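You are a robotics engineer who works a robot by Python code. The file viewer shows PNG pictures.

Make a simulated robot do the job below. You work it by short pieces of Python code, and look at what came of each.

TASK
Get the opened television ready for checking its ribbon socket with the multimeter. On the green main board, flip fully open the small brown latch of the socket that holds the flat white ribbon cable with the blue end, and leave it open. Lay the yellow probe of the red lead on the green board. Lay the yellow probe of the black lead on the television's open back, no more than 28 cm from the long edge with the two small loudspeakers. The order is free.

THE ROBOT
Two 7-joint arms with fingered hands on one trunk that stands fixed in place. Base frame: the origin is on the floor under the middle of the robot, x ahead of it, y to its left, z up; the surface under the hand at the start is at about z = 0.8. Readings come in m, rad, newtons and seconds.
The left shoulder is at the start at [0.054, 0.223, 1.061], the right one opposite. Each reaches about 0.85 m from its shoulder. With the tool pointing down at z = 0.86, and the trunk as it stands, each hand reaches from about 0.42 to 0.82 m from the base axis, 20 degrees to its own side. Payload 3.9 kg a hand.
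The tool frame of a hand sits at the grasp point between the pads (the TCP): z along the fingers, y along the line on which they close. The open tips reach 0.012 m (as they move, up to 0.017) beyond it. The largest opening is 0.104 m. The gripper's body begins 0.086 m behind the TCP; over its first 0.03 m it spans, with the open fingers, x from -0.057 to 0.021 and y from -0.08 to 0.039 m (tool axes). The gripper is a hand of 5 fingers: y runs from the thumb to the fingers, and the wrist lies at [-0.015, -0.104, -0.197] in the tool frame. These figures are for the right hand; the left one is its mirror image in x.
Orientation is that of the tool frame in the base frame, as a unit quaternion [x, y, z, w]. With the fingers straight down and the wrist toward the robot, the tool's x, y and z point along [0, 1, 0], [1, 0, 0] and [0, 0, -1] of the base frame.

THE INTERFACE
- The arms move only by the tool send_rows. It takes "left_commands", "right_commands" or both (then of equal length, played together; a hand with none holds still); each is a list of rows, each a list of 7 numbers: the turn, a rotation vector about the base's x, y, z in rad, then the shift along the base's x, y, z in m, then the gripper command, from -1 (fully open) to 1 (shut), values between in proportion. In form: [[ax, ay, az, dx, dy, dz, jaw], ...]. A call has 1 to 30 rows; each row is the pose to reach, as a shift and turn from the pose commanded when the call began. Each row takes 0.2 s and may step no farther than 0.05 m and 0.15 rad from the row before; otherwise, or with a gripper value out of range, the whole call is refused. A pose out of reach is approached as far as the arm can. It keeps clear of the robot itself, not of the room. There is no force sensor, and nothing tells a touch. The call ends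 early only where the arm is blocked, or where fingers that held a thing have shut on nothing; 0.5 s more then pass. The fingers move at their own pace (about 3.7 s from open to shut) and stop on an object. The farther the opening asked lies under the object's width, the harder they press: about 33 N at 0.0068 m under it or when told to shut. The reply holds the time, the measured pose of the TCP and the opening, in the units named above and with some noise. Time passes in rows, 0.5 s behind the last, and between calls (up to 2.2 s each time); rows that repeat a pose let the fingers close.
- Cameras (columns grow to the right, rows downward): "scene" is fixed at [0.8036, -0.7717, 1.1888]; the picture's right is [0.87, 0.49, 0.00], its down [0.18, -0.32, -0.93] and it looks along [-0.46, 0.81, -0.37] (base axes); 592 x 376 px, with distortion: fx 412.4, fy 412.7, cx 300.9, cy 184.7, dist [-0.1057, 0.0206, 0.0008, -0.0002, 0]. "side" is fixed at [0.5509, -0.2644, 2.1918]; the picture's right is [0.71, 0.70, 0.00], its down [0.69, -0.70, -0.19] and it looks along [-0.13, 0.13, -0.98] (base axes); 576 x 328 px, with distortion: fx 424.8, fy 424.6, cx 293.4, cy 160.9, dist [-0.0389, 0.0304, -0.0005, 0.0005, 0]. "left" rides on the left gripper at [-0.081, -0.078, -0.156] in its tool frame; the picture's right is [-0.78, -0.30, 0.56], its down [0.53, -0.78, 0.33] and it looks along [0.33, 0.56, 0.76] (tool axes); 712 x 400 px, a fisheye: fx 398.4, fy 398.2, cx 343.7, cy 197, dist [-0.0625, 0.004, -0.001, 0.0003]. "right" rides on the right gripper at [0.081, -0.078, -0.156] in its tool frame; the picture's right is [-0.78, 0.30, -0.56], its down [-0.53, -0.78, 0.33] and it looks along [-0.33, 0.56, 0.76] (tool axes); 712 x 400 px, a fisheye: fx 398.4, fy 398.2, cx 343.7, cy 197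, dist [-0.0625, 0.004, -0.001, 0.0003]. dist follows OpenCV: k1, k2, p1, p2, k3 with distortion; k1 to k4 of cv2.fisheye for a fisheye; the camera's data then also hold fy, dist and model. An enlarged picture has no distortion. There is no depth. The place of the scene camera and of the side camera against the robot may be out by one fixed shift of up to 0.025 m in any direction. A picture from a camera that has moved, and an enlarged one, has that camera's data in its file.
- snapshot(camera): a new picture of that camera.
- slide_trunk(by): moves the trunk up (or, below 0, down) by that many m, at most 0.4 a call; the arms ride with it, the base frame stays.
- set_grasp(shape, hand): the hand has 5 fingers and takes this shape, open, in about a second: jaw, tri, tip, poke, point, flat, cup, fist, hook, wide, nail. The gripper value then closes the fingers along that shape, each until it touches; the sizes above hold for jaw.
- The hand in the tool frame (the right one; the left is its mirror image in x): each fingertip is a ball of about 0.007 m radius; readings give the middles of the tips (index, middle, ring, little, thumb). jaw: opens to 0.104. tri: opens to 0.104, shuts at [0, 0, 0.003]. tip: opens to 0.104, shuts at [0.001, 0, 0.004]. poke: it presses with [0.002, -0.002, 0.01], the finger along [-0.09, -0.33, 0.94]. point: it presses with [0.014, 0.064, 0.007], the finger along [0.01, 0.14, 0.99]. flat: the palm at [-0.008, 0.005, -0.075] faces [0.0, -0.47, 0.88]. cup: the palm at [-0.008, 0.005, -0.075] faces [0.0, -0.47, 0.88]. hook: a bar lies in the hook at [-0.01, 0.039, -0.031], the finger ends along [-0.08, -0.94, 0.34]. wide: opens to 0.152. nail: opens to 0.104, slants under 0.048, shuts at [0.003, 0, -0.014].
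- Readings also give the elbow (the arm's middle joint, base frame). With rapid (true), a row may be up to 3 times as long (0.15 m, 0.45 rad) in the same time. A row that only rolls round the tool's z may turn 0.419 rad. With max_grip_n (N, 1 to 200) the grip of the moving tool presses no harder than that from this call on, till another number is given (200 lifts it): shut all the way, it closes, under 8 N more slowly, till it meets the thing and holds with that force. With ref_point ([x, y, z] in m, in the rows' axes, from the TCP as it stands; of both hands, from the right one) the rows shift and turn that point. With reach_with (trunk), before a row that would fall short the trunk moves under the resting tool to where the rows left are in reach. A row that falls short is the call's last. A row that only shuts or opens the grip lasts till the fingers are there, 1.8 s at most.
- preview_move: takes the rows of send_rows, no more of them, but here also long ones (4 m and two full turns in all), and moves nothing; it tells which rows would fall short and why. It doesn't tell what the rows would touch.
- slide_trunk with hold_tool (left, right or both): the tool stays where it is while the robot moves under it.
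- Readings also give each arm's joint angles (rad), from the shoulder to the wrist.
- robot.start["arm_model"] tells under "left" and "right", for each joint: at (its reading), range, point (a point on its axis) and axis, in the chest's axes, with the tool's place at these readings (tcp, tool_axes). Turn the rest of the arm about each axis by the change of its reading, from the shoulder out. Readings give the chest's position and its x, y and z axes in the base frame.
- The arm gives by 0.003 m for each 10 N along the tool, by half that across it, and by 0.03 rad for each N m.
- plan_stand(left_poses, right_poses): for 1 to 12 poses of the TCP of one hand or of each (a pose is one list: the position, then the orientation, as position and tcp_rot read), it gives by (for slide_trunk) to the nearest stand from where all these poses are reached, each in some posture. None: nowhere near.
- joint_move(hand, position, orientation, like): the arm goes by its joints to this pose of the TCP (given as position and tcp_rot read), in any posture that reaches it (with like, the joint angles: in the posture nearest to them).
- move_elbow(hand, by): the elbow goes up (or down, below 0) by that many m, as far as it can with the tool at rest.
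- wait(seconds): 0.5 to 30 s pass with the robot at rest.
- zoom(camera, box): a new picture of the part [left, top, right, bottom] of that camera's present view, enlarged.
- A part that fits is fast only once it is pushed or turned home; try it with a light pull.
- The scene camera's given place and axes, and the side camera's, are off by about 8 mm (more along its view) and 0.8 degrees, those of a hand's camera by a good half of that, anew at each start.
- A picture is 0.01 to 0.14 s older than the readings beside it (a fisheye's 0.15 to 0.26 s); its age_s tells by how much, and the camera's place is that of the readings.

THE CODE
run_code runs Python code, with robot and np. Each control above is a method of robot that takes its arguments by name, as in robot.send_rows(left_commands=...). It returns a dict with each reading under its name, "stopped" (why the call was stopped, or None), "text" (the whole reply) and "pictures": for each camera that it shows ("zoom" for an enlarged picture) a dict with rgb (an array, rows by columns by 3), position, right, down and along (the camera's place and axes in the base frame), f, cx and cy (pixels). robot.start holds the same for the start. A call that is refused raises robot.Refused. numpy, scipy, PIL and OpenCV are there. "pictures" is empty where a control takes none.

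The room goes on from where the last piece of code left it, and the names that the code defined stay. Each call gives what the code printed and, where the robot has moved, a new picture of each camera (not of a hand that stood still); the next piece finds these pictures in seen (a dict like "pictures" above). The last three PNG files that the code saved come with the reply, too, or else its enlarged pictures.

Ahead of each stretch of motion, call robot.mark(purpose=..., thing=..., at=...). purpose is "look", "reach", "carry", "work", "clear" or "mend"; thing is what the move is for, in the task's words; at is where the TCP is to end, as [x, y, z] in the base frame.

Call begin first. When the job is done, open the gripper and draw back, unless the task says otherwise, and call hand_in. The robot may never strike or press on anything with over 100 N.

Request:
begin()

```text
The code runs in /workdir/runs/start0.
time: 0.0
left_position: [0.5474, 0.1922, 1.0286]
left_tcp_rot: [0.707, 0.707, -0.001, 0.0]
left_finger_gap: 0.1036
left_shape: jaw
left_fingertips: [[-0.006, 0.0576, 0.002], [0.0113, 0.059, 0.0038], [0.0274, 0.0595, 0.0001], [0.044, 0.058, -0.0187], [0.0001, -0.0591, 0.0008]]
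left_joint angles: [1.459, 0.536, -0.604, 1.808, 0.85, -2.012, 0.719]
left_elbow: [0.3386, 0.3805, 1.0028]
right_position: [0.4495, -0.2257, 1.0205]
right_tcp_rot: [0.707, 0.707, -0.001, -0.001]
right_finger_gap: 0.1034
right_shape: jaw
right_fingertips: [[0.0064, 0.0576, 0.0028], [-0.0112, 0.059, 0.0036], [-0.0278, 0.0584, 0.0001], [-0.0421, 0.0571, -0.0186], [0.0, -0.0596, 0.0024]]
right_joint angles: [1.482, 0.855, -0.653, 2.169, 1.19, -1.99, 0.972]
right_elbow: [0.2737, -0.4633, 1.0226]
trunk travel left (down, up): [-0.184, 0.207]
chest position: [0.0165, -0.0008, 1.0662]
chest axes: [[0.9879, -0.0001, -0.155], [0.0002, 1.0, 0.0003], [0.155, -0.0004, 0.9879]]
at 0 s; pictures: scene, right, left, side
```

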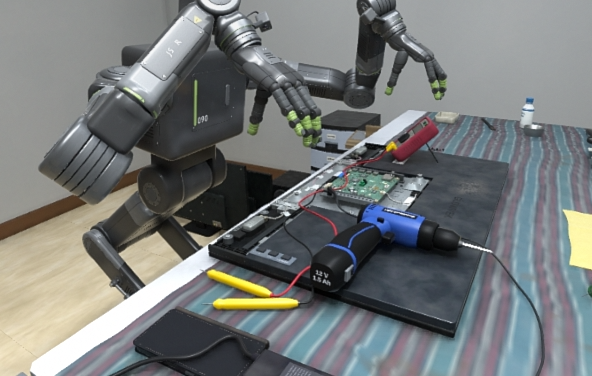

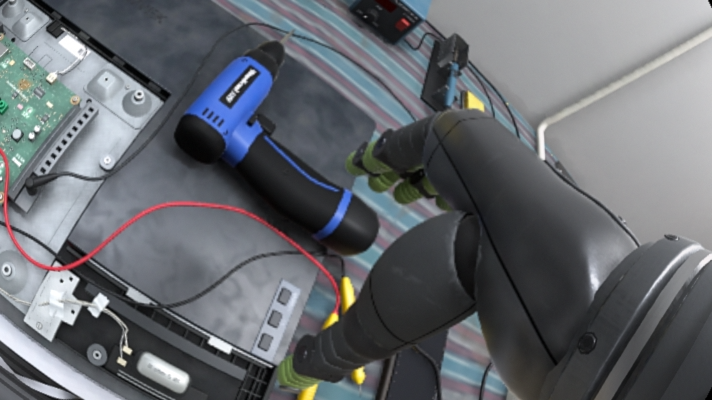

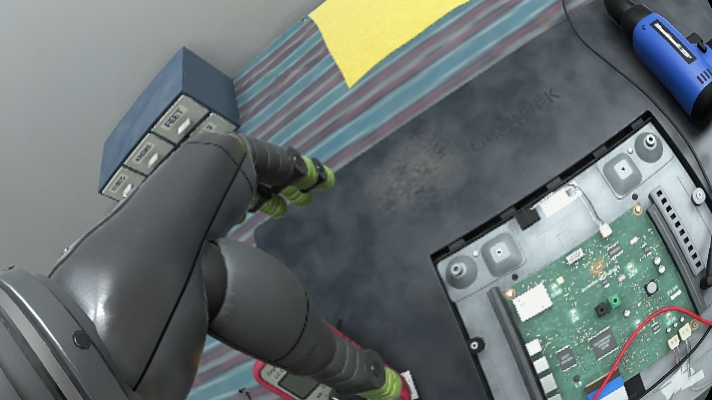

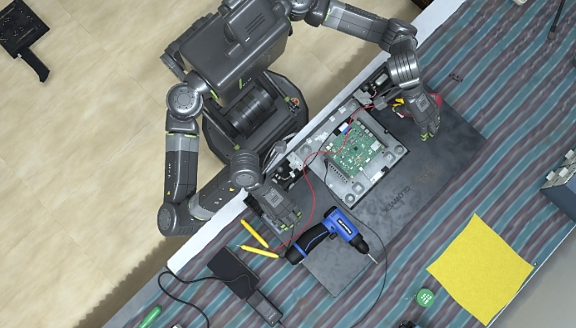

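```python
from PIL import Image
import cv2
def save(p,name): Image.fromarray(np.asarray(p['rgb']).astype(np.uint8)).save(name)
print(robot.start.keys())
z1=robot.zoom(camera='side',box=[300,90,420,210])['pictures']['zoom']; save(z1,'z1.png')
z2=robot.zoom(camera='side',box=[220,160,340,280])['pictures']['zoom']; save(z2,'z2.png')
z3=robot.zoom(camera='scene',box=[290,140,440,235])['pictures']['zoom']; save(z3,'z3.png')
print({k:(v if k!='rgb' else v.shape) for k,v in z1.items()})
print(robot.start['arm_model'])
for c,p in robot.start['pictures'].items(): print(c,{k:(v if k!='rgb' else v.shape) for k,v in p.items()})
```

```text
dict_keys(['stopped', 'text', 'time', 'left_position', 'left_tcp_rot', 'left_finger_gap', 'left_shape', 'left_fingertips', 'left_joint angles', 'left_elbow', 'right_position', 'right_tcp_rot', 'right_finger_gap', 'right_shape', 'right_fingertips', 'right_joint angles', 'right_elbow', 'trunk travel left (down, up)', 'chest position', 'chest axes', 'pictures', 'arm_model'])
{'position': array([ 0.5509, -0.2644,  2.1918]), 'right': array([0.7094, 0.7048, 0.    ]), 'down': array([ 0.6921, -0.6966, -0.1888]), 'along': array([-0.133 ,  0.1339, -0.982 ]), 'f': 1150.2, 'cx': 107.0, 'cy': 192.7, 'age_s': 0.038, 'rgb': (326, 576, 3)}
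{'left': {'at': [1.45892, 0.53512, -0.60371, 1.80903, 0.8505, -2.01254, 0.71873], 'range': [[-1.15192, 2.96706], [-0.40143, 2.56563], [-2.56563, 2.56563], [0.03491, 2.51327], [-2.86234, 2.86234], [-2.00713, 2.00713], [-3.00197, 3.00197]], 'point': [[0.0377, 0.1539, 0.0003], [0.0377, 0.2234, 0.0003], [0.1218, 0.2735, -0.009], [0.3254, 0.3807, -0.0149], [0.3598, 0.3308, 0.0631], [0.3939, 0.2085, 0.2249], [0.4334, 0.2085, 0.1866]], 'axis': [[-0.0001, -1.0, 0.0003], [0.1097, 0.0003, 0.994], [-0.855, -0.5099, 0.0945], [0.355, -0.7084, -0.6101], [-0.1656, 0.5946, -0.7868], [-0.4574, -0.7531, -0.4729], [-0.719, 0.0003, 0.695]], 'slides': [False, False, False, False, False, False, False], 'tcp': [0.5278, 0.1934, 0.0463], 'tool_axes': [[-0.0003, 1.0, -0.0007], [0.9878, 0.0004, 0.156], [0.156, -0.0007, -0.9878]]}, 'right': {'at': [1.48161, 0.85504, -0.65293, 2.17032, 1.18997, -1.99002, 0.97267], 'range': [[-1.15192, 2.96706], [-0.40143, 2.56563], [-2.56563, 2.56563], [0.03491, 2.51327], [-2.86234, 2.86234], [-2.00713, 2.00713], [-3.00197, 3.00197]], 'point': [[0.0377, -0.1532, 0.0004], [0.0377, -0.2227, 0.0005], [0.102, -0.2968, -0.0051], [0.2624, -0.4619, -0.0031], [0.2854, -0.3968, 0.0675], [0.2989, -0.2415, 0.2017], [0.3384, -0.2416, 0.1635]], 'axis': [[-0.0001, -1.0, 0.0003], [-0.087, -0.0003, -0.9962], [0.6537, -0.7546, -0.0568], [-0.5443, -0.521, 0.6575], [0.0653, 0.7551, 0.6524], [0.5742, -0.5631, 0.5943], [0.7188, -0.0007, -0.6952]], 'slides': [False, False, False, False, False, False, False], 'tcp': [0.4328, -0.2267, 0.0231], 'tool_axes': [[0.0005, 1.0, -0.0004], [0.9878, -0.0005, 0.1557], [0.1557, -0.0005, -0.9878]]}}
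scene {'position': array([ 0.8036, -0.7717,  1.1888]), 'right': array([0.8715, 0.4904, 0.    ]), 'down': array([ 0.1811, -0.3218, -0.9293]), 'along': array([-0.4558,  0.8099, -0.3693]), 'f': 412.4, 'cx': 300.9, 'cy': 184.7, 'fy': 412.7, 'dist': array([-0.1057,  0.0206,  0.0008, -0.0002,  0.    ]), 'model': 'radial', 'age_s': 0.02, 'rgb': (376, 592, 3)}
right {'position': array([ 0.3724, -0.1457,  1.1775]), 'right': array([ 0.2956, -0.7759,  0.5571]), 'down': array([-0.777 , -0.5346, -0.3323]), 'along': array([ 0.5558, -0.3347, -0.761 ]), 'f': 398.4, 'cx': 343.7, 'cy': 197.0, 'fy': 398.2, 'dist': array([-0.0625,  0.004 , -0.001 ,  0.0003]), 'model': 'fisheye', 'age_s': 0.229, 'rgb': (400, 712, 3)}
left {'position': array([0.4703, 0.1122, 1.1863]), 'right': array([-0.2972, -0.7762, -0.5561]), 'down': array([-0.7763,  0.5356, -0.3326]), 'along': array([ 0.5559,  0.3329, -0.7617]), 'f': 398.4, 'cx': 343.7, 'cy': 197.0, 'fy': 398.2, 'dist': array([-0.0625,  0.004 , -0.001 ,  0.0003]), 'model': 'fisheye', 'age_s': 0.202, 'rgb': (400, 712, 3)}
side {'position': array([ 0.5509, -0.2644,  2.1918]), 'right': array([0.7094, 0.7048, 0.    ]), 'down': array([ 0.6921, -0.6966, -0.1888]), 'along': array([-0.133 ,  0.1339, -0.982 ]), 'f': 424.8, 'cx': 293.4, 'cy': 160.9, 'fy': 424.6, 'dist': array([-0.0389,  0.0304, -0.0005,  0.0005,  0.    ]), 'model': 'radial', 'age_s': 0.038, 'rgb': (328, 576, 3)}
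at 0 s; pictures: z1.png, z2.png, z3.png
```

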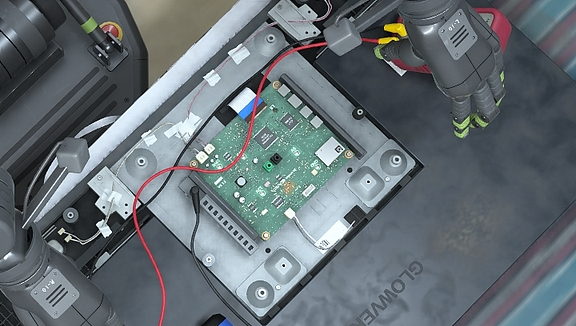

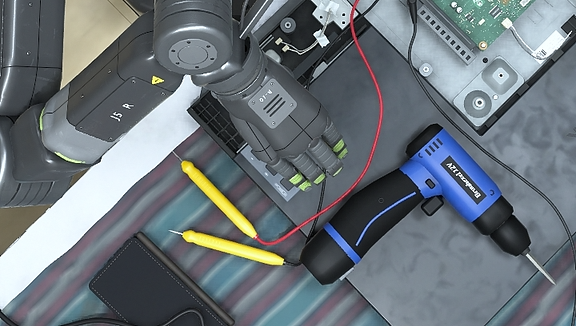

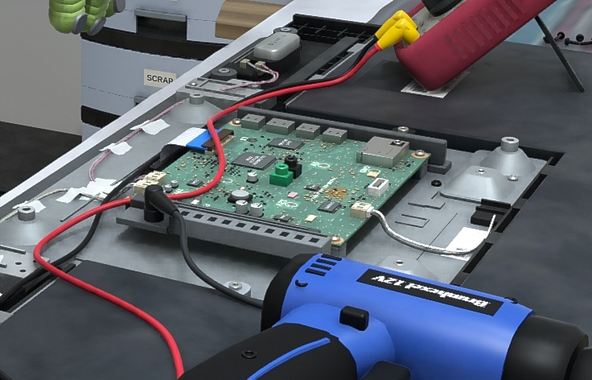

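```python
za=robot.zoom(camera='side',box=[330,115,365,145])['pictures']['zoom']; save(za,'z1.png')
zb=robot.zoom(camera='scene',box=[325,160,370,190])['pictures']['zoom']; save(zb,'z2.png')
zc=robot.zoom(camera='left',box=[560,340,665,400])['pictures']['zoom']; save(zc,'z3.png')
for z in (za,zb,zc): print({k:(v if k!='rgb' else v.shape) for k,v in z.items()})
```

```text
{'position': array([ 0.5509, -0.2644,  2.1918]), 'right': array([0.7094, 0.7048, 0.    ]), 'down': array([ 0.6921, -0.6966, -0.1888]), 'along': array([-0.133 ,  0.1339, -0.982 ]), 'f': 4619.8, 'cx': -301.0, 'cy': 499.5, 'age_s': 0.038, 'rgb': (326, 576, 3)}
{'position': array([ 0.8036, -0.7717,  1.1888]), 'right': array([0.8715, 0.4904, 0.    ]), 'down': array([ 0.1811, -0.3218, -0.9293]), 'along': array([-0.4558,  0.8099, -0.3693]), 'f': 5205.5, 'cx': -293.8, 'cy': 312.1, 'age_s': 0.02, 'rgb': (380, 592, 3)}
{'position': array([0.4703, 0.1122, 1.1863]), 'right': array([-0.2972, -0.7762, -0.5561]), 'down': array([-0.7763,  0.5356, -0.3326]), 'along': array([ 0.5559,  0.3329, -0.7617]), 'f': 1010.6, 'cx': -666.5, 'cy': -300.4, 'age_s': 0.202, 'rgb': (712, 712, 3)}
at 0 s; pictures: z1.png, z2.png, z3.png
```

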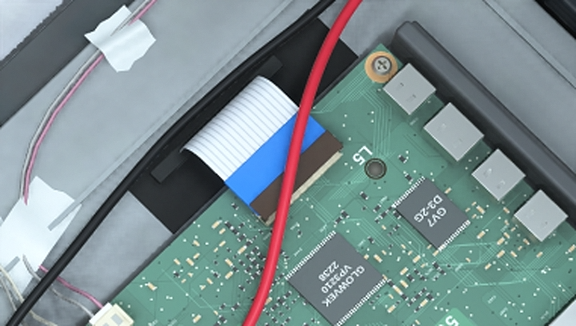

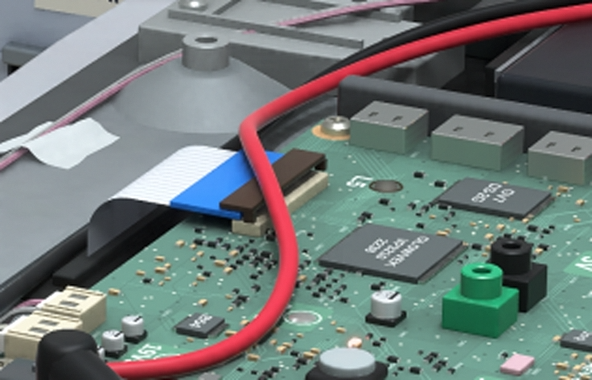

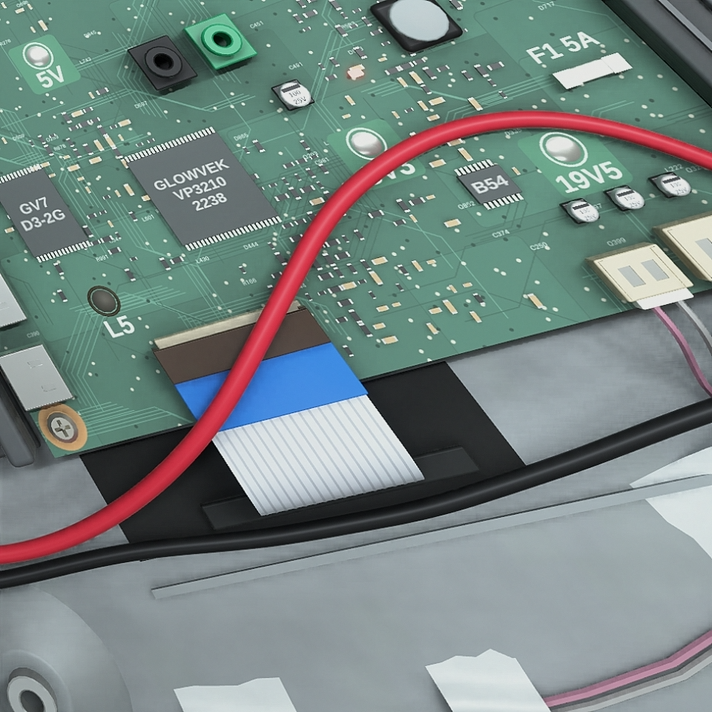

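```python
def ray(p,u,v):
    f=p['f']; fy=p.get('fy',f)
    K=np.array([[f,0,p['cx']],[0,fy,p['cy']],[0,0,1.]])
    pt=np.array([[[u,v]]],float)
    if p.get('model')=='fisheye': x,y=cv2.fisheye.undistortPoints(pt,K,np.array(p['dist'],float))[0,0]
    elif p.get('model')=='radial': x,y=cv2.undistortPoints(pt,K,np.array(p['dist'],float))[0,0]
    else: x,y=(u-p['cx'])/f,(v-p['cy'])/fy
    d=x*np.array(p['right'])+y*np.array(p['down'])+np.array(p['along'])
    return np.array(p['position'],float),d/np.linalg.norm(d)
def proj(p,X):
    X=np.atleast_2d(np.array(X,float))-np.array(p['position'])
    c=np.stack([X@np.array(p['right']),X@np.array(p['down']),X@np.array(p['along'])],1)
    f=p['f']; fy=p.get('fy',f)
    K=np.array([[f,0,p['cx']],[0,fy,p['cy']],[0,0,1.]])
    if p.get('model')=='fisheye': return cv2.fisheye.projectPoints(c[None],np.zeros(3),np.zeros(3),K,np.array(p['dist'],float))[0][0]
    D=np.array(p['dist'],float) if p.get('model')=='radial' else np.zeros(5)
    return cv2.projectPoints(c,np.zeros(3),np.zeros(3),K,D)[0][:,0]
def onz(p,u,v,z):
    o,d=ray(p,u,v); return o+d*(z-o[2])/d[2]
def tri(*obs):
    A=np.zeros((3,3));b=np.zeros(3);R=[]
    for p,u,v in obs:
        o,d=ray(p,u,v);M=np.eye(3)-np.outer(d,d);A+=M;b+=M@o;R.append((M,o))
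    X=np.linalg.solve(A,b)
    return X,[float(np.linalg.norm(M@(X-o))) for M,o in R]
np.set_printoptions(precision=4,suppress=True,linewidth=160)
print('screw',tri((za,381,66),(zb,335,126),(zc,62,428)))
print('L5',tri((za,375,169),(zb,386,186),(zc,103,300)))
print('latch -y,-x',tri((za,250,204),(zb,221,197),(zc,331,343)))
print('latch +y,-x',tri((za,327,130),(zb,294,149),(zc,173,384)))
print('latch +y,+x',tri((za,343,146),(zb,326,155),(zc,154,350)))
print('green',tri((z1,268,165),(zb,481,270),(zc,221,38)))
zd=robot.zoom(camera='left',box=[575,360,635,400])['pictures']['zoom']; save(zd,'z1.png')
ze=robot.zoom(camera='scene',box=[190,255,320,330])['pictures']['zoom']; save(ze,'z2.png')
zf=robot.zoom(camera='right',box=[270,260,410,400])['pictures']['zoom']; save(zf,'z3.png')
```

```text
screw (array([0.4205, 0.1579, 0.8348]), [0.004359759276153414, 0.00595084735856893, 0.00752854500633478])
L5 (array([0.4416, 0.1333, 0.8337]), [0.004448615586301872, 0.006233318223132612, 0.007578231522899815])
latch -y,-x (array([0.4226, 0.0969, 0.8405]), [0.004357133278575123, 0.006059205203976896, 0.007412556151222779])
latch +y,-x (array([0.4233, 0.1302, 0.8395]), [0.004497272933829478, 0.006096832421416296, 0.007548637256469067])
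latch +y,+x (array([0.4302, 0.1297, 0.8396]), [0.004695486502829052, 0.006178732427905906, 0.007712515884821523])
green (array([0.4834, 0.0752, 0.8438]), [0.004527714150740458, 0.006708878931047036, 0.00709552136764216])
at 0 s; pictures: z1.png, z2.png, z3.png
```

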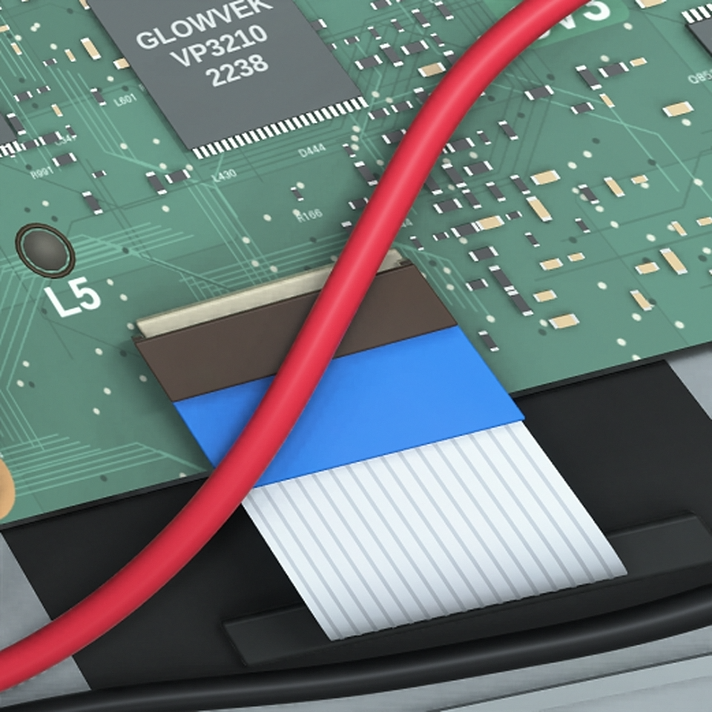

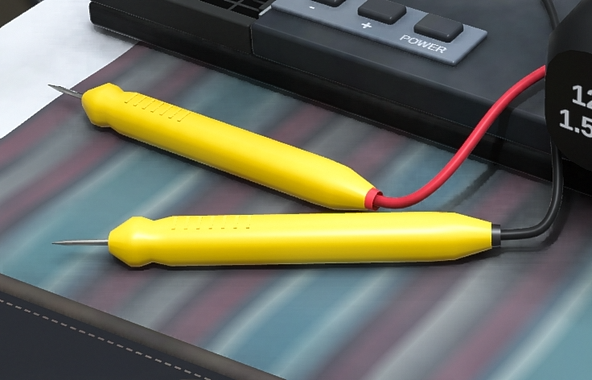

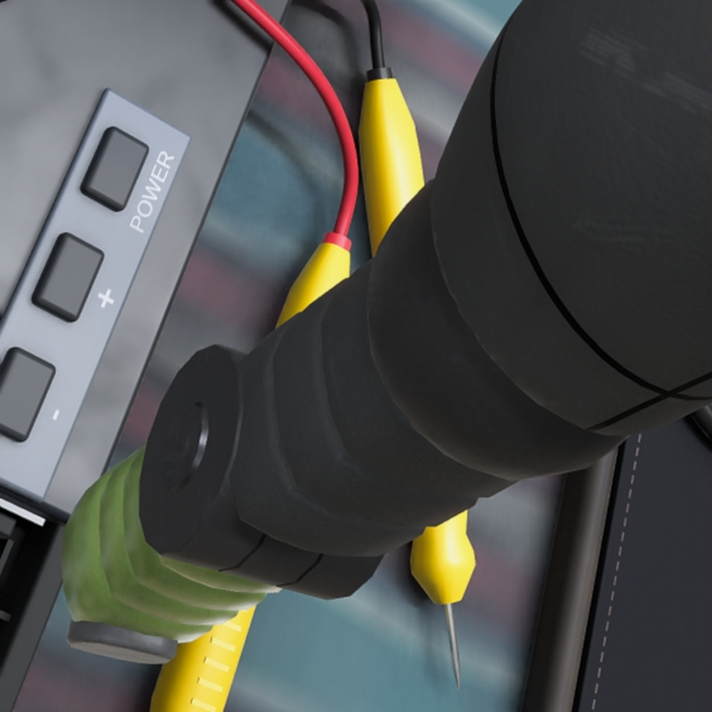

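```python
P0=robot.start['pictures']
def Z(cam,box,name=None):
    p=robot.zoom(camera=cam,box=[int(round(b)) for b in box])['pictures']['zoom']; p['cam']=cam
    if name: save(p,name)
    return p
def ortho(tiles,xr,yr,z,res):
    # image: up = +x, left = +y
    xs=np.arange(xr[1],xr[0],-res); ys=np.arange(yr[1],yr[0],-res)
    X,Y=np.meshgrid(xs,ys,indexing='ij')
    Pw=np.stack([X,Y,np.full_like(X,z)],-1)
    out=np.zeros(X.shape+(3,),np.uint8)
    for p in tiles:
        D=Pw-p['position']
        zc_=D@p['along']; u=(D@p['right'])/zc_*p['f']+p['cx']; v=(D@p['down'])/zc_*p['f']+p['cy']
        h,w=p['rgb'].shape[:2]
        m=(u>1)&(u<w-2)&(v>1)&(v<h-2)&(zc_>0)
        im=cv2.remap(np.asarray(p['rgb'],np.uint8),u.astype(np.float32),v.astype(np.float32),cv2.INTER_LINEAR)
        out[m]=im[m]
    return out
def grid(im,xr,yr,res,step=0.05):
    im=im.copy()
    for x in np.arange(np.ceil(xr[0]/step)*step,xr[1],step):
        r=int(round((xr[1]-x)/res)); cv2.line(im,(0,r),(12,r),(255,255,0),1); cv2.putText(im,'%.2f'%x,(14,r+4),0,0.4,(255,255,0),1)
        for y in np.arange(np.ceil(yr[0]/step)*step,yr[1],step):
            c=int(round((yr[1]-y)/res)); cv2.drawMarker(im,(c,r),(255,255,0),0,5,1)
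    for y in np.arange(np.ceil(yr[0]/step)*step,yr[1],step):
        c=int(round((yr[1]-y)/res)); cv2.line(im,(c,0),(c,12),(255,255,0),1); cv2.putText(im,'%.2f'%y,(c-16,24),0,0.4,(255,255,0),1)
    return im
def sidetiles():
    T=[]
    for u in range(200,500,90):
        for v in range(40,310,50):
            T.append(Z('side',[u,v,u+100,v+57]))
    return T
T0=sidetiles()
xr,yr=(0.25,0.85),(-0.5,0.55)
Image.fromarray(grid(ortho(T0,xr,yr,0.83,0.0007),xr,yr,0.0007)).save('o.png')
```

```text
Traceback (most recent call last):
  File "code4", line 36, in <module>
    T0=sidetiles()
  File "code4", line 34, in sidetiles
    T.append(Z('side',[u,v,u+100,v+57]))
             ~^^^^^^^^^^^^^^^^^^^^^^^^^
  File "code4", line 4, in Z
    p=robot.zoom(camera=cam,box=[int(round(b)) for b in box])['pictures']['zoom']; p['cam']=cam
      ~~~~~~~~~~^^^^^^^^^^^^^^^^^^^^^^^^^^^^^^^^^^^^^^^^^^^^^
Refused: 347 is not a number from 0 to 328
at 0 s; pictures: 013_zoom.png, 014_zoom.png, 015_zoom.png
```

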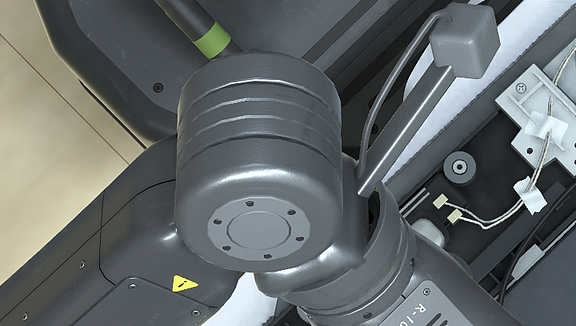

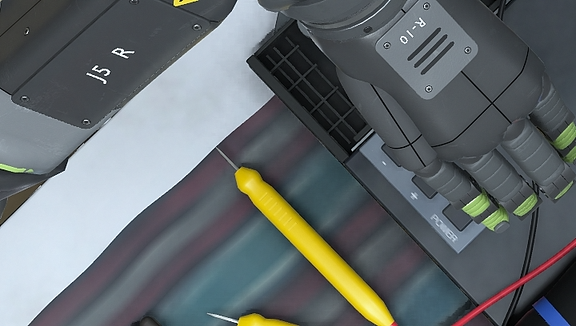

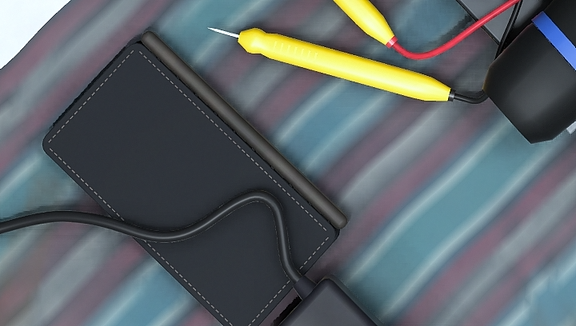

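```python
def sidetiles():
    T=[]
    for u in range(200,480,90):
        for v in range(20,280,50):
            T.append(Z('side',[u,v,u+100,v+57]))
    return T
T0=sidetiles()
xr,yr=(0.25,0.85),(-0.5,0.55)
Image.fromarray(grid(ortho(T0,xr,yr,0.83,0.0007),xr,yr,0.0007)).save('o.png')
```

```text
at 0 s; pictures: o.png
```

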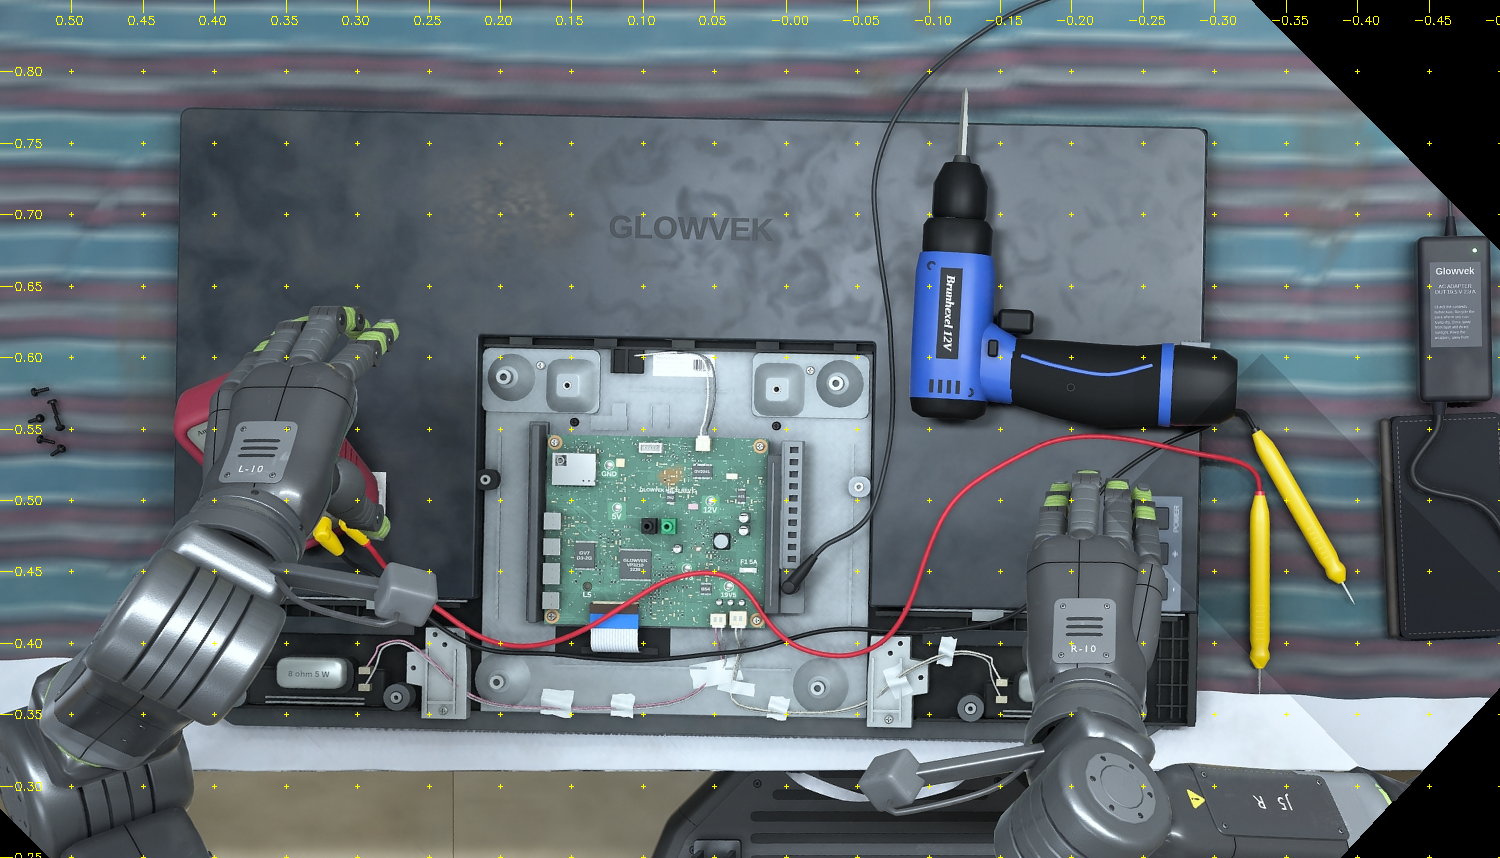

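```python
from scipy.spatial.transform import Rotation as Rot
S=robot.start
def tips(S,h):
    R=Rot.from_quat(S[h+'_tcp_rot']).as_matrix(); return np.array(S[h+'_position'])+np.array(S[h+'_fingertips'])@R.T
for h in('left','right'):
    print(h,proj(P0['scene'],tips(S,h)),proj(P0[h],tips(S,h)),proj(P0['side'],tips(S,h)))
a=Z('scene',[235,95,335,158]); b=Z('scene',[370,55,470,118]); c=Z('scene',[355,105,455,168]); d=Z('left',[355,345,425,400]); e=Z('right',[265,345,325,400]); f_=Z('left',[280,145,345,205])
def mont(ps,name,cols=2):
    ims=[np.asarray(p['rgb'] if isinstance(p,dict) else p,np.uint8) for p in ps]
    H=max(i.shape[0] for i in ims);W=max(i.shape[1] for i in ims)
    rows=(len(ims)+cols-1)//cols
    out=np.zeros((H*rows,W*cols,3),np.uint8)
    for k,i in enumerate(ims): out[(k//cols)*H:(k//cols)*H+i.shape[0],(k%cols)*W:(k%cols)*W+i.shape[1]]=i
    Image.fromarray(out).save(name)
scR,scL,scM=a,b,c
mont([a,b,c],'z1.png'); mont([d,e,f_],'z2.png',3)
```

```text
left [[430.9321  99.9026]
 [433.1254  99.6426]
 [435.0073  97.0917]
 [436.717   88.1236]
 [383.0616  94.2697]] [[328.2043 175.8098]
 [306.5452 191.7964]
 [282.2267 203.8108]
 [240.781  210.604 ]
 [390.8247 383.857 ]] [[419.3277 140.9257]
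 [423.538  137.2106]
 [427.8067 133.1061]
 [433.3997 126.9669]
 [390.4278 111.3608]]
right [[308.8628 138.5678]
 [304.212  141.8409]
 [298.5098 142.1579]
 [292.8722 131.9704]
 [245.9544 130.1063]] [[357.7335 175.1613]
 [380.9249 190.8127]
 [405.3127 204.8609]
 [444.2406 209.2994]
 [294.6905 384.3343]] [[293.6623 219.1476]
 [289.4997 224.1045]
 [285.0405 228.244 ]
 [280.8055 231.5007]
 [262.0936 190.8344]]
at 0 s; pictures: z1.png
```

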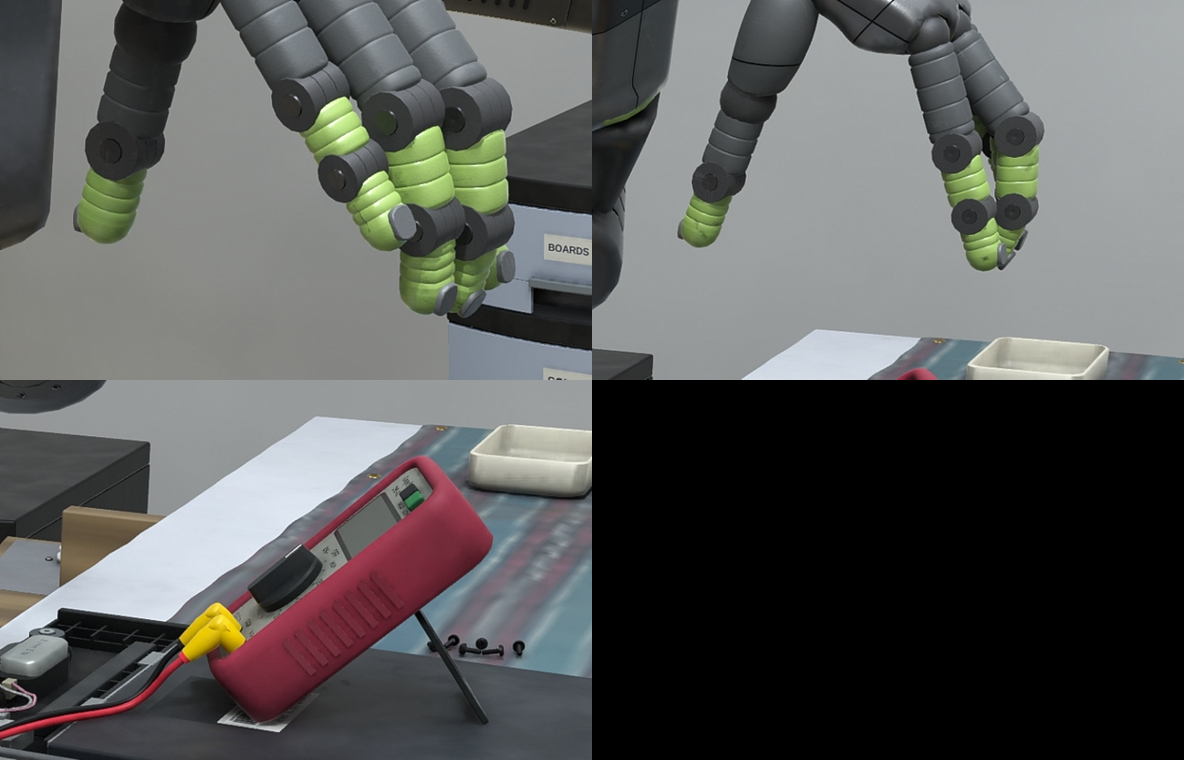

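View /workdir/runs/start0/z2.png

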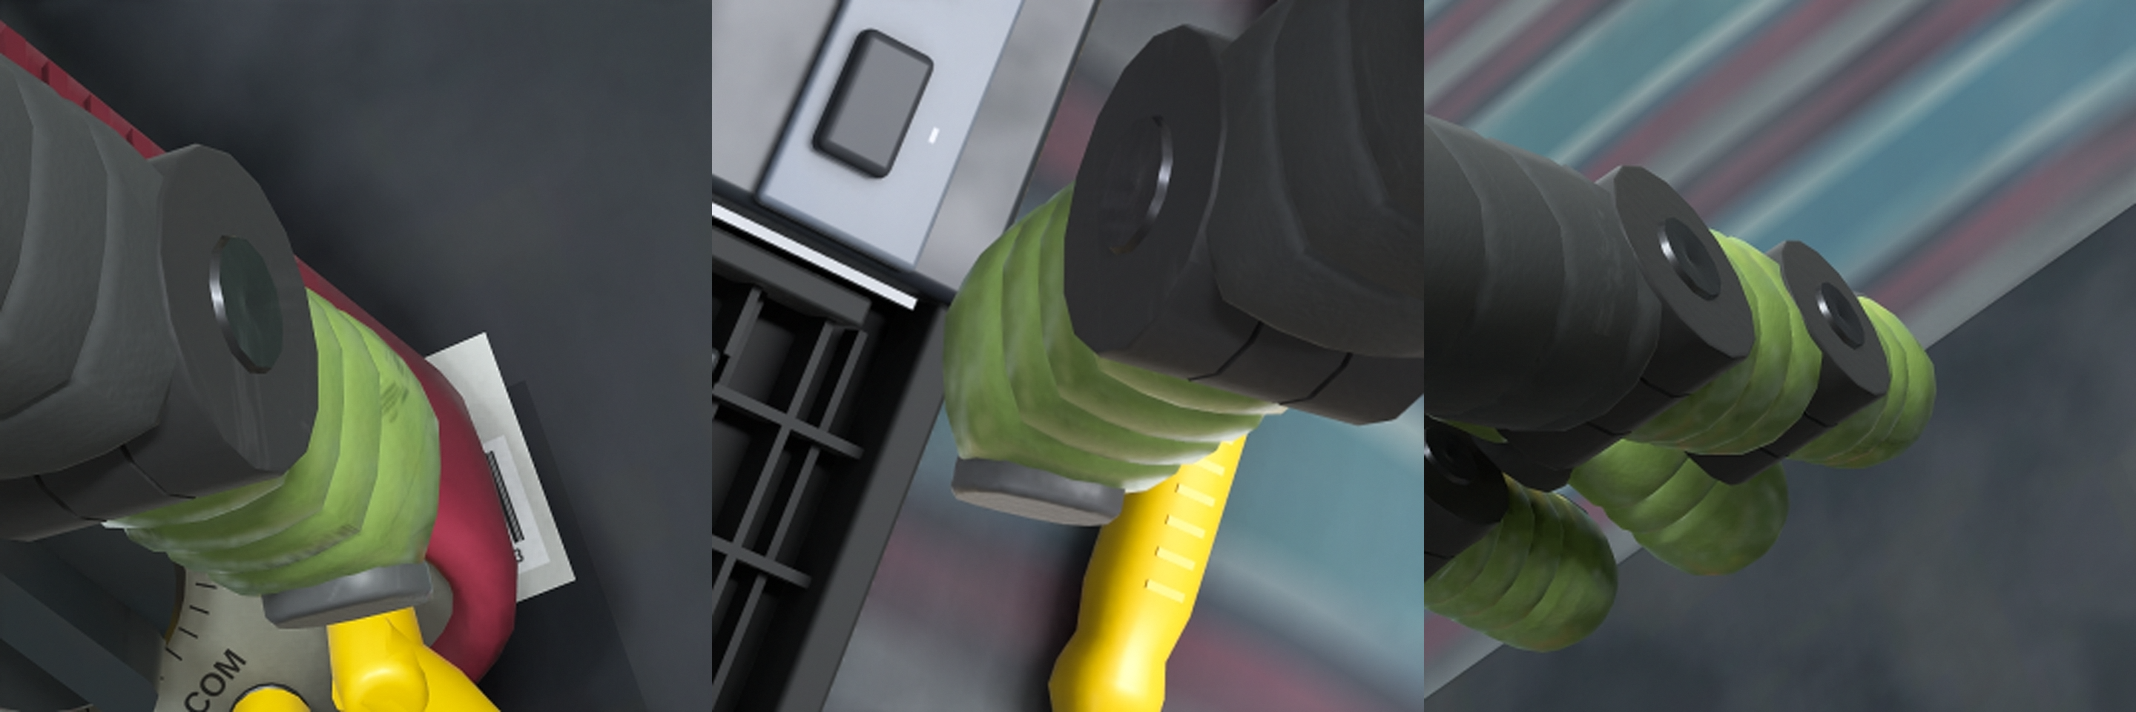

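```python
SZ={'scene':(592,376),'side':(576,328),'left':(712,400),'right':(712,400)}
def Zat(cam,X,w,name=None,base=None):
    base=base if base is not None else robot.snapshot(camera=cam)['pictures'][cam]
    u,v=proj(base,X)[0]; W,H=SZ[cam]
    h=w*H/W if cam in('scene','side') else w
    l=np.clip(u-w/2,0,W-w); t=np.clip(v-h/2,0,H-h)
    return Z(cam,[l,t,l+w,t+h],name)
Bc=[0.48,0.085,0.833]
bS=Zat('side',Bc,96); bC=Zat('scene',Bc,98); bL=Zat('left',Bc,190); bR=Zat('right',[0.5,0.03,0.833],170)
pS=Zat('side',[0.46,-0.34,0.81],90)
mont([bS,bC,pS,ze],'z1.png'); mont([bL,bR],'z2.png')
```

```text
at 0 s; pictures: z1.png, z2.png
```

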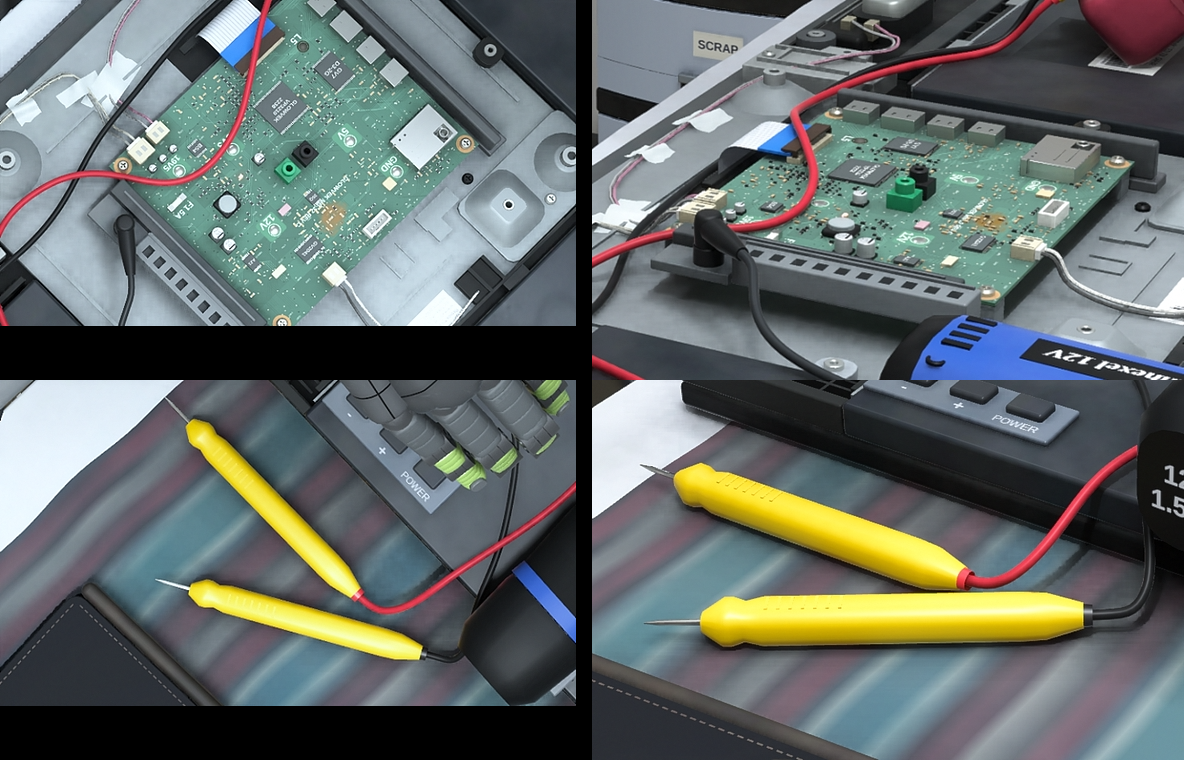

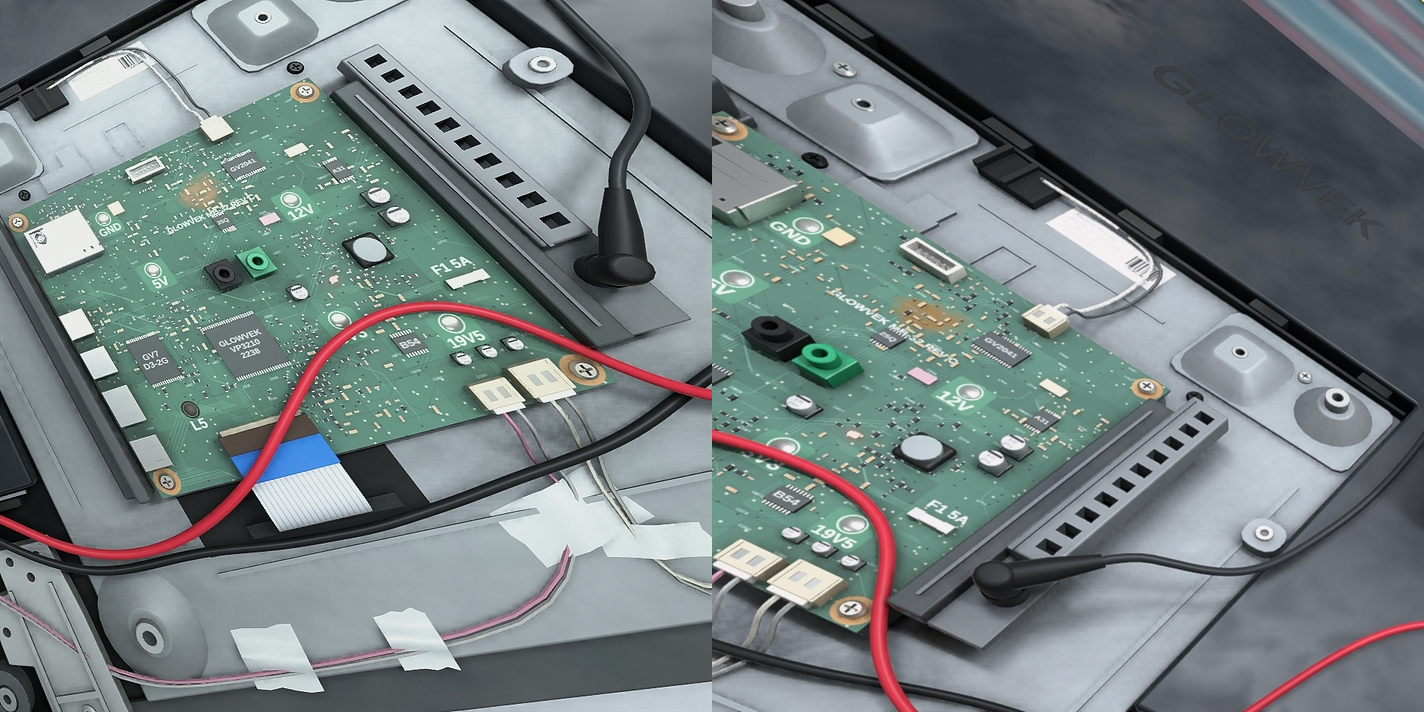

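```python
from scipy.optimize import least_squares
for p,c in((za,'side'),(zb,'scene'),(zc,'left'),(zd,'left'),(ze,'scene'),(zf,'right'),(z1,'side'),(z2,'side'),(z3,'scene')): p['cam']=c
for c in P0: P0[c]['cam']=c
OBS={
'sFR':[(bS,282,322),(bC,396,293),(bL,305,91),(bR,434,386)],
'sFL':[(bS,465,143),(bC,527,160),(bL,17,222),(bR,13,124)],
'sNR':[(bS,122,165),(bL,585,370),(bR,139,608)],
'sNL':[(za,381,66),(zb,335,124),(zc,62,428),(bL,166,482)],
'green':[(bS,287,169.5),(bC,313,180),(bL,257,260),(bR,107,353)],
'blackj':[(bS,304,153),(bC,329,166),(bL,224,273),(bR,57,325)],
'L5':[(za,375,169),(zb,386,186),(zc,103,300)],
'standR':[(bC,242,362),(bL,543,64),(bR,552,531)],
'padR':[(bC,494,329),(bL,262,17),(bR,528,352)],
'bossNL':[(bC,182,71),(bL,148,637)],
'lA':[(za,250,204),(zb,221,197),(zc,331,343)],
'lB':[(za,327,130),(zb,294,149),(zc,173,384)],
'lC':[(za,343,146),(zb,326,155),(zc,154,350)],
'rtail':[(pS,356,213),(ze,369,198),(zf,337,245)],
'btail':[(pS,421,273),(ze,492,236),(zf,380,79)],
'btip':[(pS,156,199),(ze,52,243),(zf,458,688)],
'bbase':[(pS,190,209),(ze,108,242),(zf,449,602)],
'rbase':[(pS,189,41),(ze,83,96)],
'keyp':[(pS,424,133),(ze,487,31),(zf,191,138)],
}
tR=tips(S,'right');tL=tips(S,'left')
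KNOWN=[(scR,104,216,tR[4],.001),(scR,426,288,tR[2],.001),(scR,386,224,tR[3],.001),(scL,109,229,tL[4],.001),(scL,392,252,tL[0],.001),
 (f_,291,503,tL[1],.001),(f_,432,390,tL[0],.001),(d,290,455,tL[4],.0015),(e,385,345,tR[4],.0015)]
CAMS=['scene','side','left','right']
CAL={c:np.zeros(6) for c in CAMS}
def corr(p,cal=None):
    x=(cal or CAL)[p['cam']]
    A=np.stack([p['right'],p['down'],p['along']],1)
    U,_,Vt=np.linalg.svd(A);A=U@Vt
    A2=A@Rot.from_rotvec(x[:3]).as_matrix()
    q=dict(p);q['right'],q['down'],q['along']=A2.T;q['position']=np.array(p['position'])+A@x[3:]
    return q
def BA(verbose=True):
    global CAL,PT
    names=list(OBS); X0=np.array([tri(*[(corr(p),u,v) for p,u,v in OBS[n]])[0] for n in names])
    rows=[]
    def add(p,u,v,idx,X,s):
        A=np.stack([p['right'],p['down'],p['along']],1);U,_,Vt=np.linalg.svd(A);A=U@Vt
        q=dict(p);q['right'],q['down'],q['along']=np.eye(3)
        dc=ray(q,u,v)[1]
        dist=np.linalg.norm(X-p['position'])
        rows.append((CAMS.index(p['cam']),A,np.array(p['position']),dc,idx,X,s or np.hypot(dist/p['f'],0.0003)))
    for i,n in enumerate(names):
        for p,u,v in OBS[n]: add(p,u,v,i,X0[i],None)
    for p,u,v,X,s in KNOWN: add(p,u,v,-1,X,s)
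    ci=np.array([r[0] for r in rows]);A=np.array([r[1] for r in rows]);o=np.array([r[2] for r in rows]);dc=np.array([r[3] for r in rows]);ix=np.array([r[4] for r in rows]);XK=np.array([r[5] for r in rows]);sg=np.array([r[6] for r in rows])
    A0={c:np.stack([P0[c]['right'],P0[c]['down'],P0[c]['along']],1) for c in CAMS}
    def res(x,raw=False):
        C=x[:24].reshape(4,6);sh=x[24:27];X=x[27:].reshape(-1,3)
        dd=np.einsum('nij,nj->ni',A,Rot.from_rotvec(C[ci,:3]).apply(dc));oo=o+np.einsum('nij,nj->ni',A,C[ci,3:])
        XX=np.where(ix[:,None]>=0,X[ix],XK)
        r=np.cross(XX-oo,dd)
        if raw: return np.linalg.norm(r,axis=1)
        pr=[sh/0.012]
        for k,c in enumerate(CAMS):
            if k<2: pr+=[C[k,:3]/0.009,(C[k,3:]-A0[c].T@sh)/np.array([.005,.005,.009])]
            else: pr+=[C[k,:3]/0.005,C[k,3:]/np.array([.003,.003,.005])]
        return np.concatenate([(r/sg[:,None]).ravel()]+pr)
    s=least_squares(res,np.concatenate([np.concatenate([CAL[c] for c in CAMS]),np.zeros(3),X0.ravel()]),x_scale=0.001)
    CAL={c:s.x[6*k:6*k+6] for k,c in enumerate(CAMS)};PT=dict(zip(names,s.x[27:].reshape(-1,3)))
    r=res(s.x,True);sd=np.sqrt(np.diag(np.linalg.inv(s.jac.T@s.jac)))[27:].reshape(-1,3)
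    if verbose:
        print(CAL,s.x[24:27],s.cost)
        for i,n in enumerate(names): print(n,PT[n],(sd[i]*1000).round(1),(r[ix==i]*1000).round(1))
        print((r[ix<0]*1000).round(1))
BA()
print(bL['position'],zc['position'],P0['left']['position'],bL['along'],zc['along'])
```

```text
{'scene': array([-0.0036,  0.0049,  0.0078, -0.0159, -0.0048,  0.0206]), 'side': array([-0.0178, -0.0115,  0.0007,  0.0044, -0.018 , -0.0043]), 'left': array([ 0.0042,  0.0018,  0.0024,  0.0024, -0.0013, -0.0006]), 'right': array([-0.0056,  0.0024, -0.0024, -0.001 , -0.0005,  0.0004])} [-0.0146  0.0106  0.0005] 276.08928801765114
sFR [0.5345 0.0042 0.8337] [0.9 1.  1. ] [1.2 0.7 0.9 0.8]
sFL [0.5377 0.1466 0.8354] [0.9 1.1 1.2] [0.3 0.2 0.2 0.5]
sNR [0.4131 0.0063 0.8342] [0.9 1.1 1.7] [0.2 0.  0.1]
sNL [0.4165 0.149  0.8347] [0.9 1.1 1.3] [0.2 0.  0.1 0.4]
green [0.4789 0.0661 0.8439] [0.8 1.  1.1] [0.3 0.3 0.5 0.2]
blackj [0.4795 0.0796 0.8448] [0.8 1.  1.1] [0.8 0.5 0.5 0.6]
L5 [0.4373 0.1244 0.8334] [0.9 1.1 1.2] [0. 0. 0.]
standR [ 0.5056 -0.0646  0.8293] [0.9 1.1 1. ] [0.8 0.5 1.4]
padR [ 0.5735 -0.008   0.8332] [0.9 1.1 1. ] [0.7 0.8 0.8]
bossNL [0.3712 0.1881 0.8333] [1.2 1.5 1.6] [0.1 0.1]
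lA [0.4183 0.0883 0.8398] [0.9 1.  1.2] [0.2 0.1 0.3]
lB [0.4191 0.1215 0.8388] [0.9 1.1 1.3] [0.1 0.1 0.2]
lC [0.426 0.121 0.839] [0.9 1.1 1.3] [0.3 0.1 0.3]
rtail [ 0.5002 -0.3477  0.8123] [1.2 1.4 1.2] [1.3 2.2 1.2]
btail [ 0.5447 -0.345   0.8118] [1.2 1.4 1.2] [1.3 2.2 1.1]
btip [ 0.4226 -0.415   0.8116] [1.2 1.7 1.3] [0.6 0.2 0.2]
bbase [ 0.4385 -0.4063  0.8119] [1.2 1.6 1.3] [0.9 0.6 0.2]
rbase [ 0.3761 -0.3468  0.8107] [1.2 1.6 1.4] [0.4 0.3]
keyp [ 0.4999 -0.2879  0.8406] [1.1 1.3 1. ] [5.1 7.6 3.2]
[1.8 0.7 1.8 0.1 2.6 0.6 0.2 1.4 4.9]
[0.4703 0.1122 1.1863] [0.4703 0.1122 1.1863] [0.4703 0.1122 1.1863] [ 0.5559  0.3329 -0.7617] [ 0.5559  0.3329 -0.7617]
at 0 s; pictures: none, as the robot has not moved
```

```python
OBS['keyp']=[(pS,424,133),(ze,452,66),(zf,191,138)]
KNOWN=KNOWN[:7]
BA()
def over(p,X,r=0.007,col=(255,0,255),im=None):
    q=corr(p); im=np.ascontiguousarray(np.asarray(p['rgb'],np.uint8)).copy() if im is None else im
    for x in np.atleast_2d(X):
        dv=x-q['position'];dv/=np.linalg.norm(dv);e1=np.cross(dv,[0.1,0.2,1]);e1/=np.linalg.norm(e1);e2=np.cross(dv,e1)
        t=np.linspace(0,2*np.pi,40);uv=proj(q,x+r*(np.outer(np.cos(t),e1)+np.outer(np.sin(t),e2)))
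        if np.abs(uv).max()<1e4:
            cv2.polylines(im,[np.round(uv*8).astype(np.int32)],True,col,1,cv2.LINE_AA,3)
    return im
mont([over(scR,tR),over(scL,tL),over(pS,tR),over(z1,tL)],'z1.png'); mont([over(d,tL),over(e,tR),over(f_,tL)],'z2.png',2)
```

```text
{'scene': array([-0.0083, -0.0037,  0.0093, -0.0098, -0.0068,  0.0087]), 'side': array([-0.0082, -0.0063,  0.0006, -0.0054, -0.0036, -0.0124]), 'left': array([ 0.0011,  0.0019,  0.0014,  0.0021, -0.002 , -0.0014]), 'right': array([-0.0031, -0.0009,  0.0026,  0.0013,  0.0041,  0.0015])} [-0.0076 -0.0012  0.0061] 24.4052650467051
sFR [0.5349 0.0029 0.8311] [1.  1.2 1. ] [0.8 0.3 0.8 0.2]
sFL [0.5379 0.1467 0.8324] [0.9 1.2 1.2] [0.3 0.1 0.1 0.3]
sNR [0.4121 0.0049 0.8316] [1.  1.3 1.7] [0.2 0.2 0.1]
sNL [0.4151 0.1491 0.8316] [1.  1.3 1.4] [0.2 0.2 0.1 0.3]
green [0.4787 0.0653 0.8413] [0.9 1.2 1.1] [0.5 0.1 0.5 0.4]
blackj [0.4792 0.079  0.8422] [0.9 1.2 1.1] [1.1 0.7 0.6 0.7]
L5 [0.4363 0.1242 0.8304] [1.  1.3 1.3] [0.1 0.1 0.1]
standR [ 0.506  -0.0663  0.8267] [1.  1.4 1.1] [0.1 0.4 0.4]
padR [ 0.5746 -0.0091  0.8305] [1.  1.3 1. ] [0.1 0.5 0.3]
bossNL [0.3688 0.1885 0.8298] [1.3 1.7 1.7] [0.2 0.4]
lA [0.4173 0.0876 0.8371] [1.  1.3 1.2] [0.2 0.1 0.3]
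lB [0.4179 0.1212 0.8359] [1.  1.3 1.3] [0.1 0.  0.2]
lC [0.4249 0.1207 0.8361] [1.  1.3 1.3] [0.3 0.1 0.3]
rtail [ 0.4998 -0.3509  0.8086] [1.4 1.8 1.2] [0.4 0.6 0.3]
btail [ 0.5448 -0.3481  0.8081] [1.4 1.7 1.2] [0.5 0.2 0.1]
btip [ 0.4212 -0.4186  0.8075] [1.4 2.  1.4] [0.3 0.2 0.2]
bbase [ 0.4372 -0.4098  0.8079] [1.4 2.  1.3] [0.4 0.1 0.2]
rbase [ 0.3749 -0.3505  0.8079] [1.4 2.  1.5] [0.3 0.2]
keyp [ 0.4983 -0.2959  0.828 ] [1.3 1.6 1.1] [1.8 0.5 0.4]
[0.6 1.1 0.9 0.7 1.1 0.5 0.3]
at 0 s; pictures: z1.png, z2.png
```

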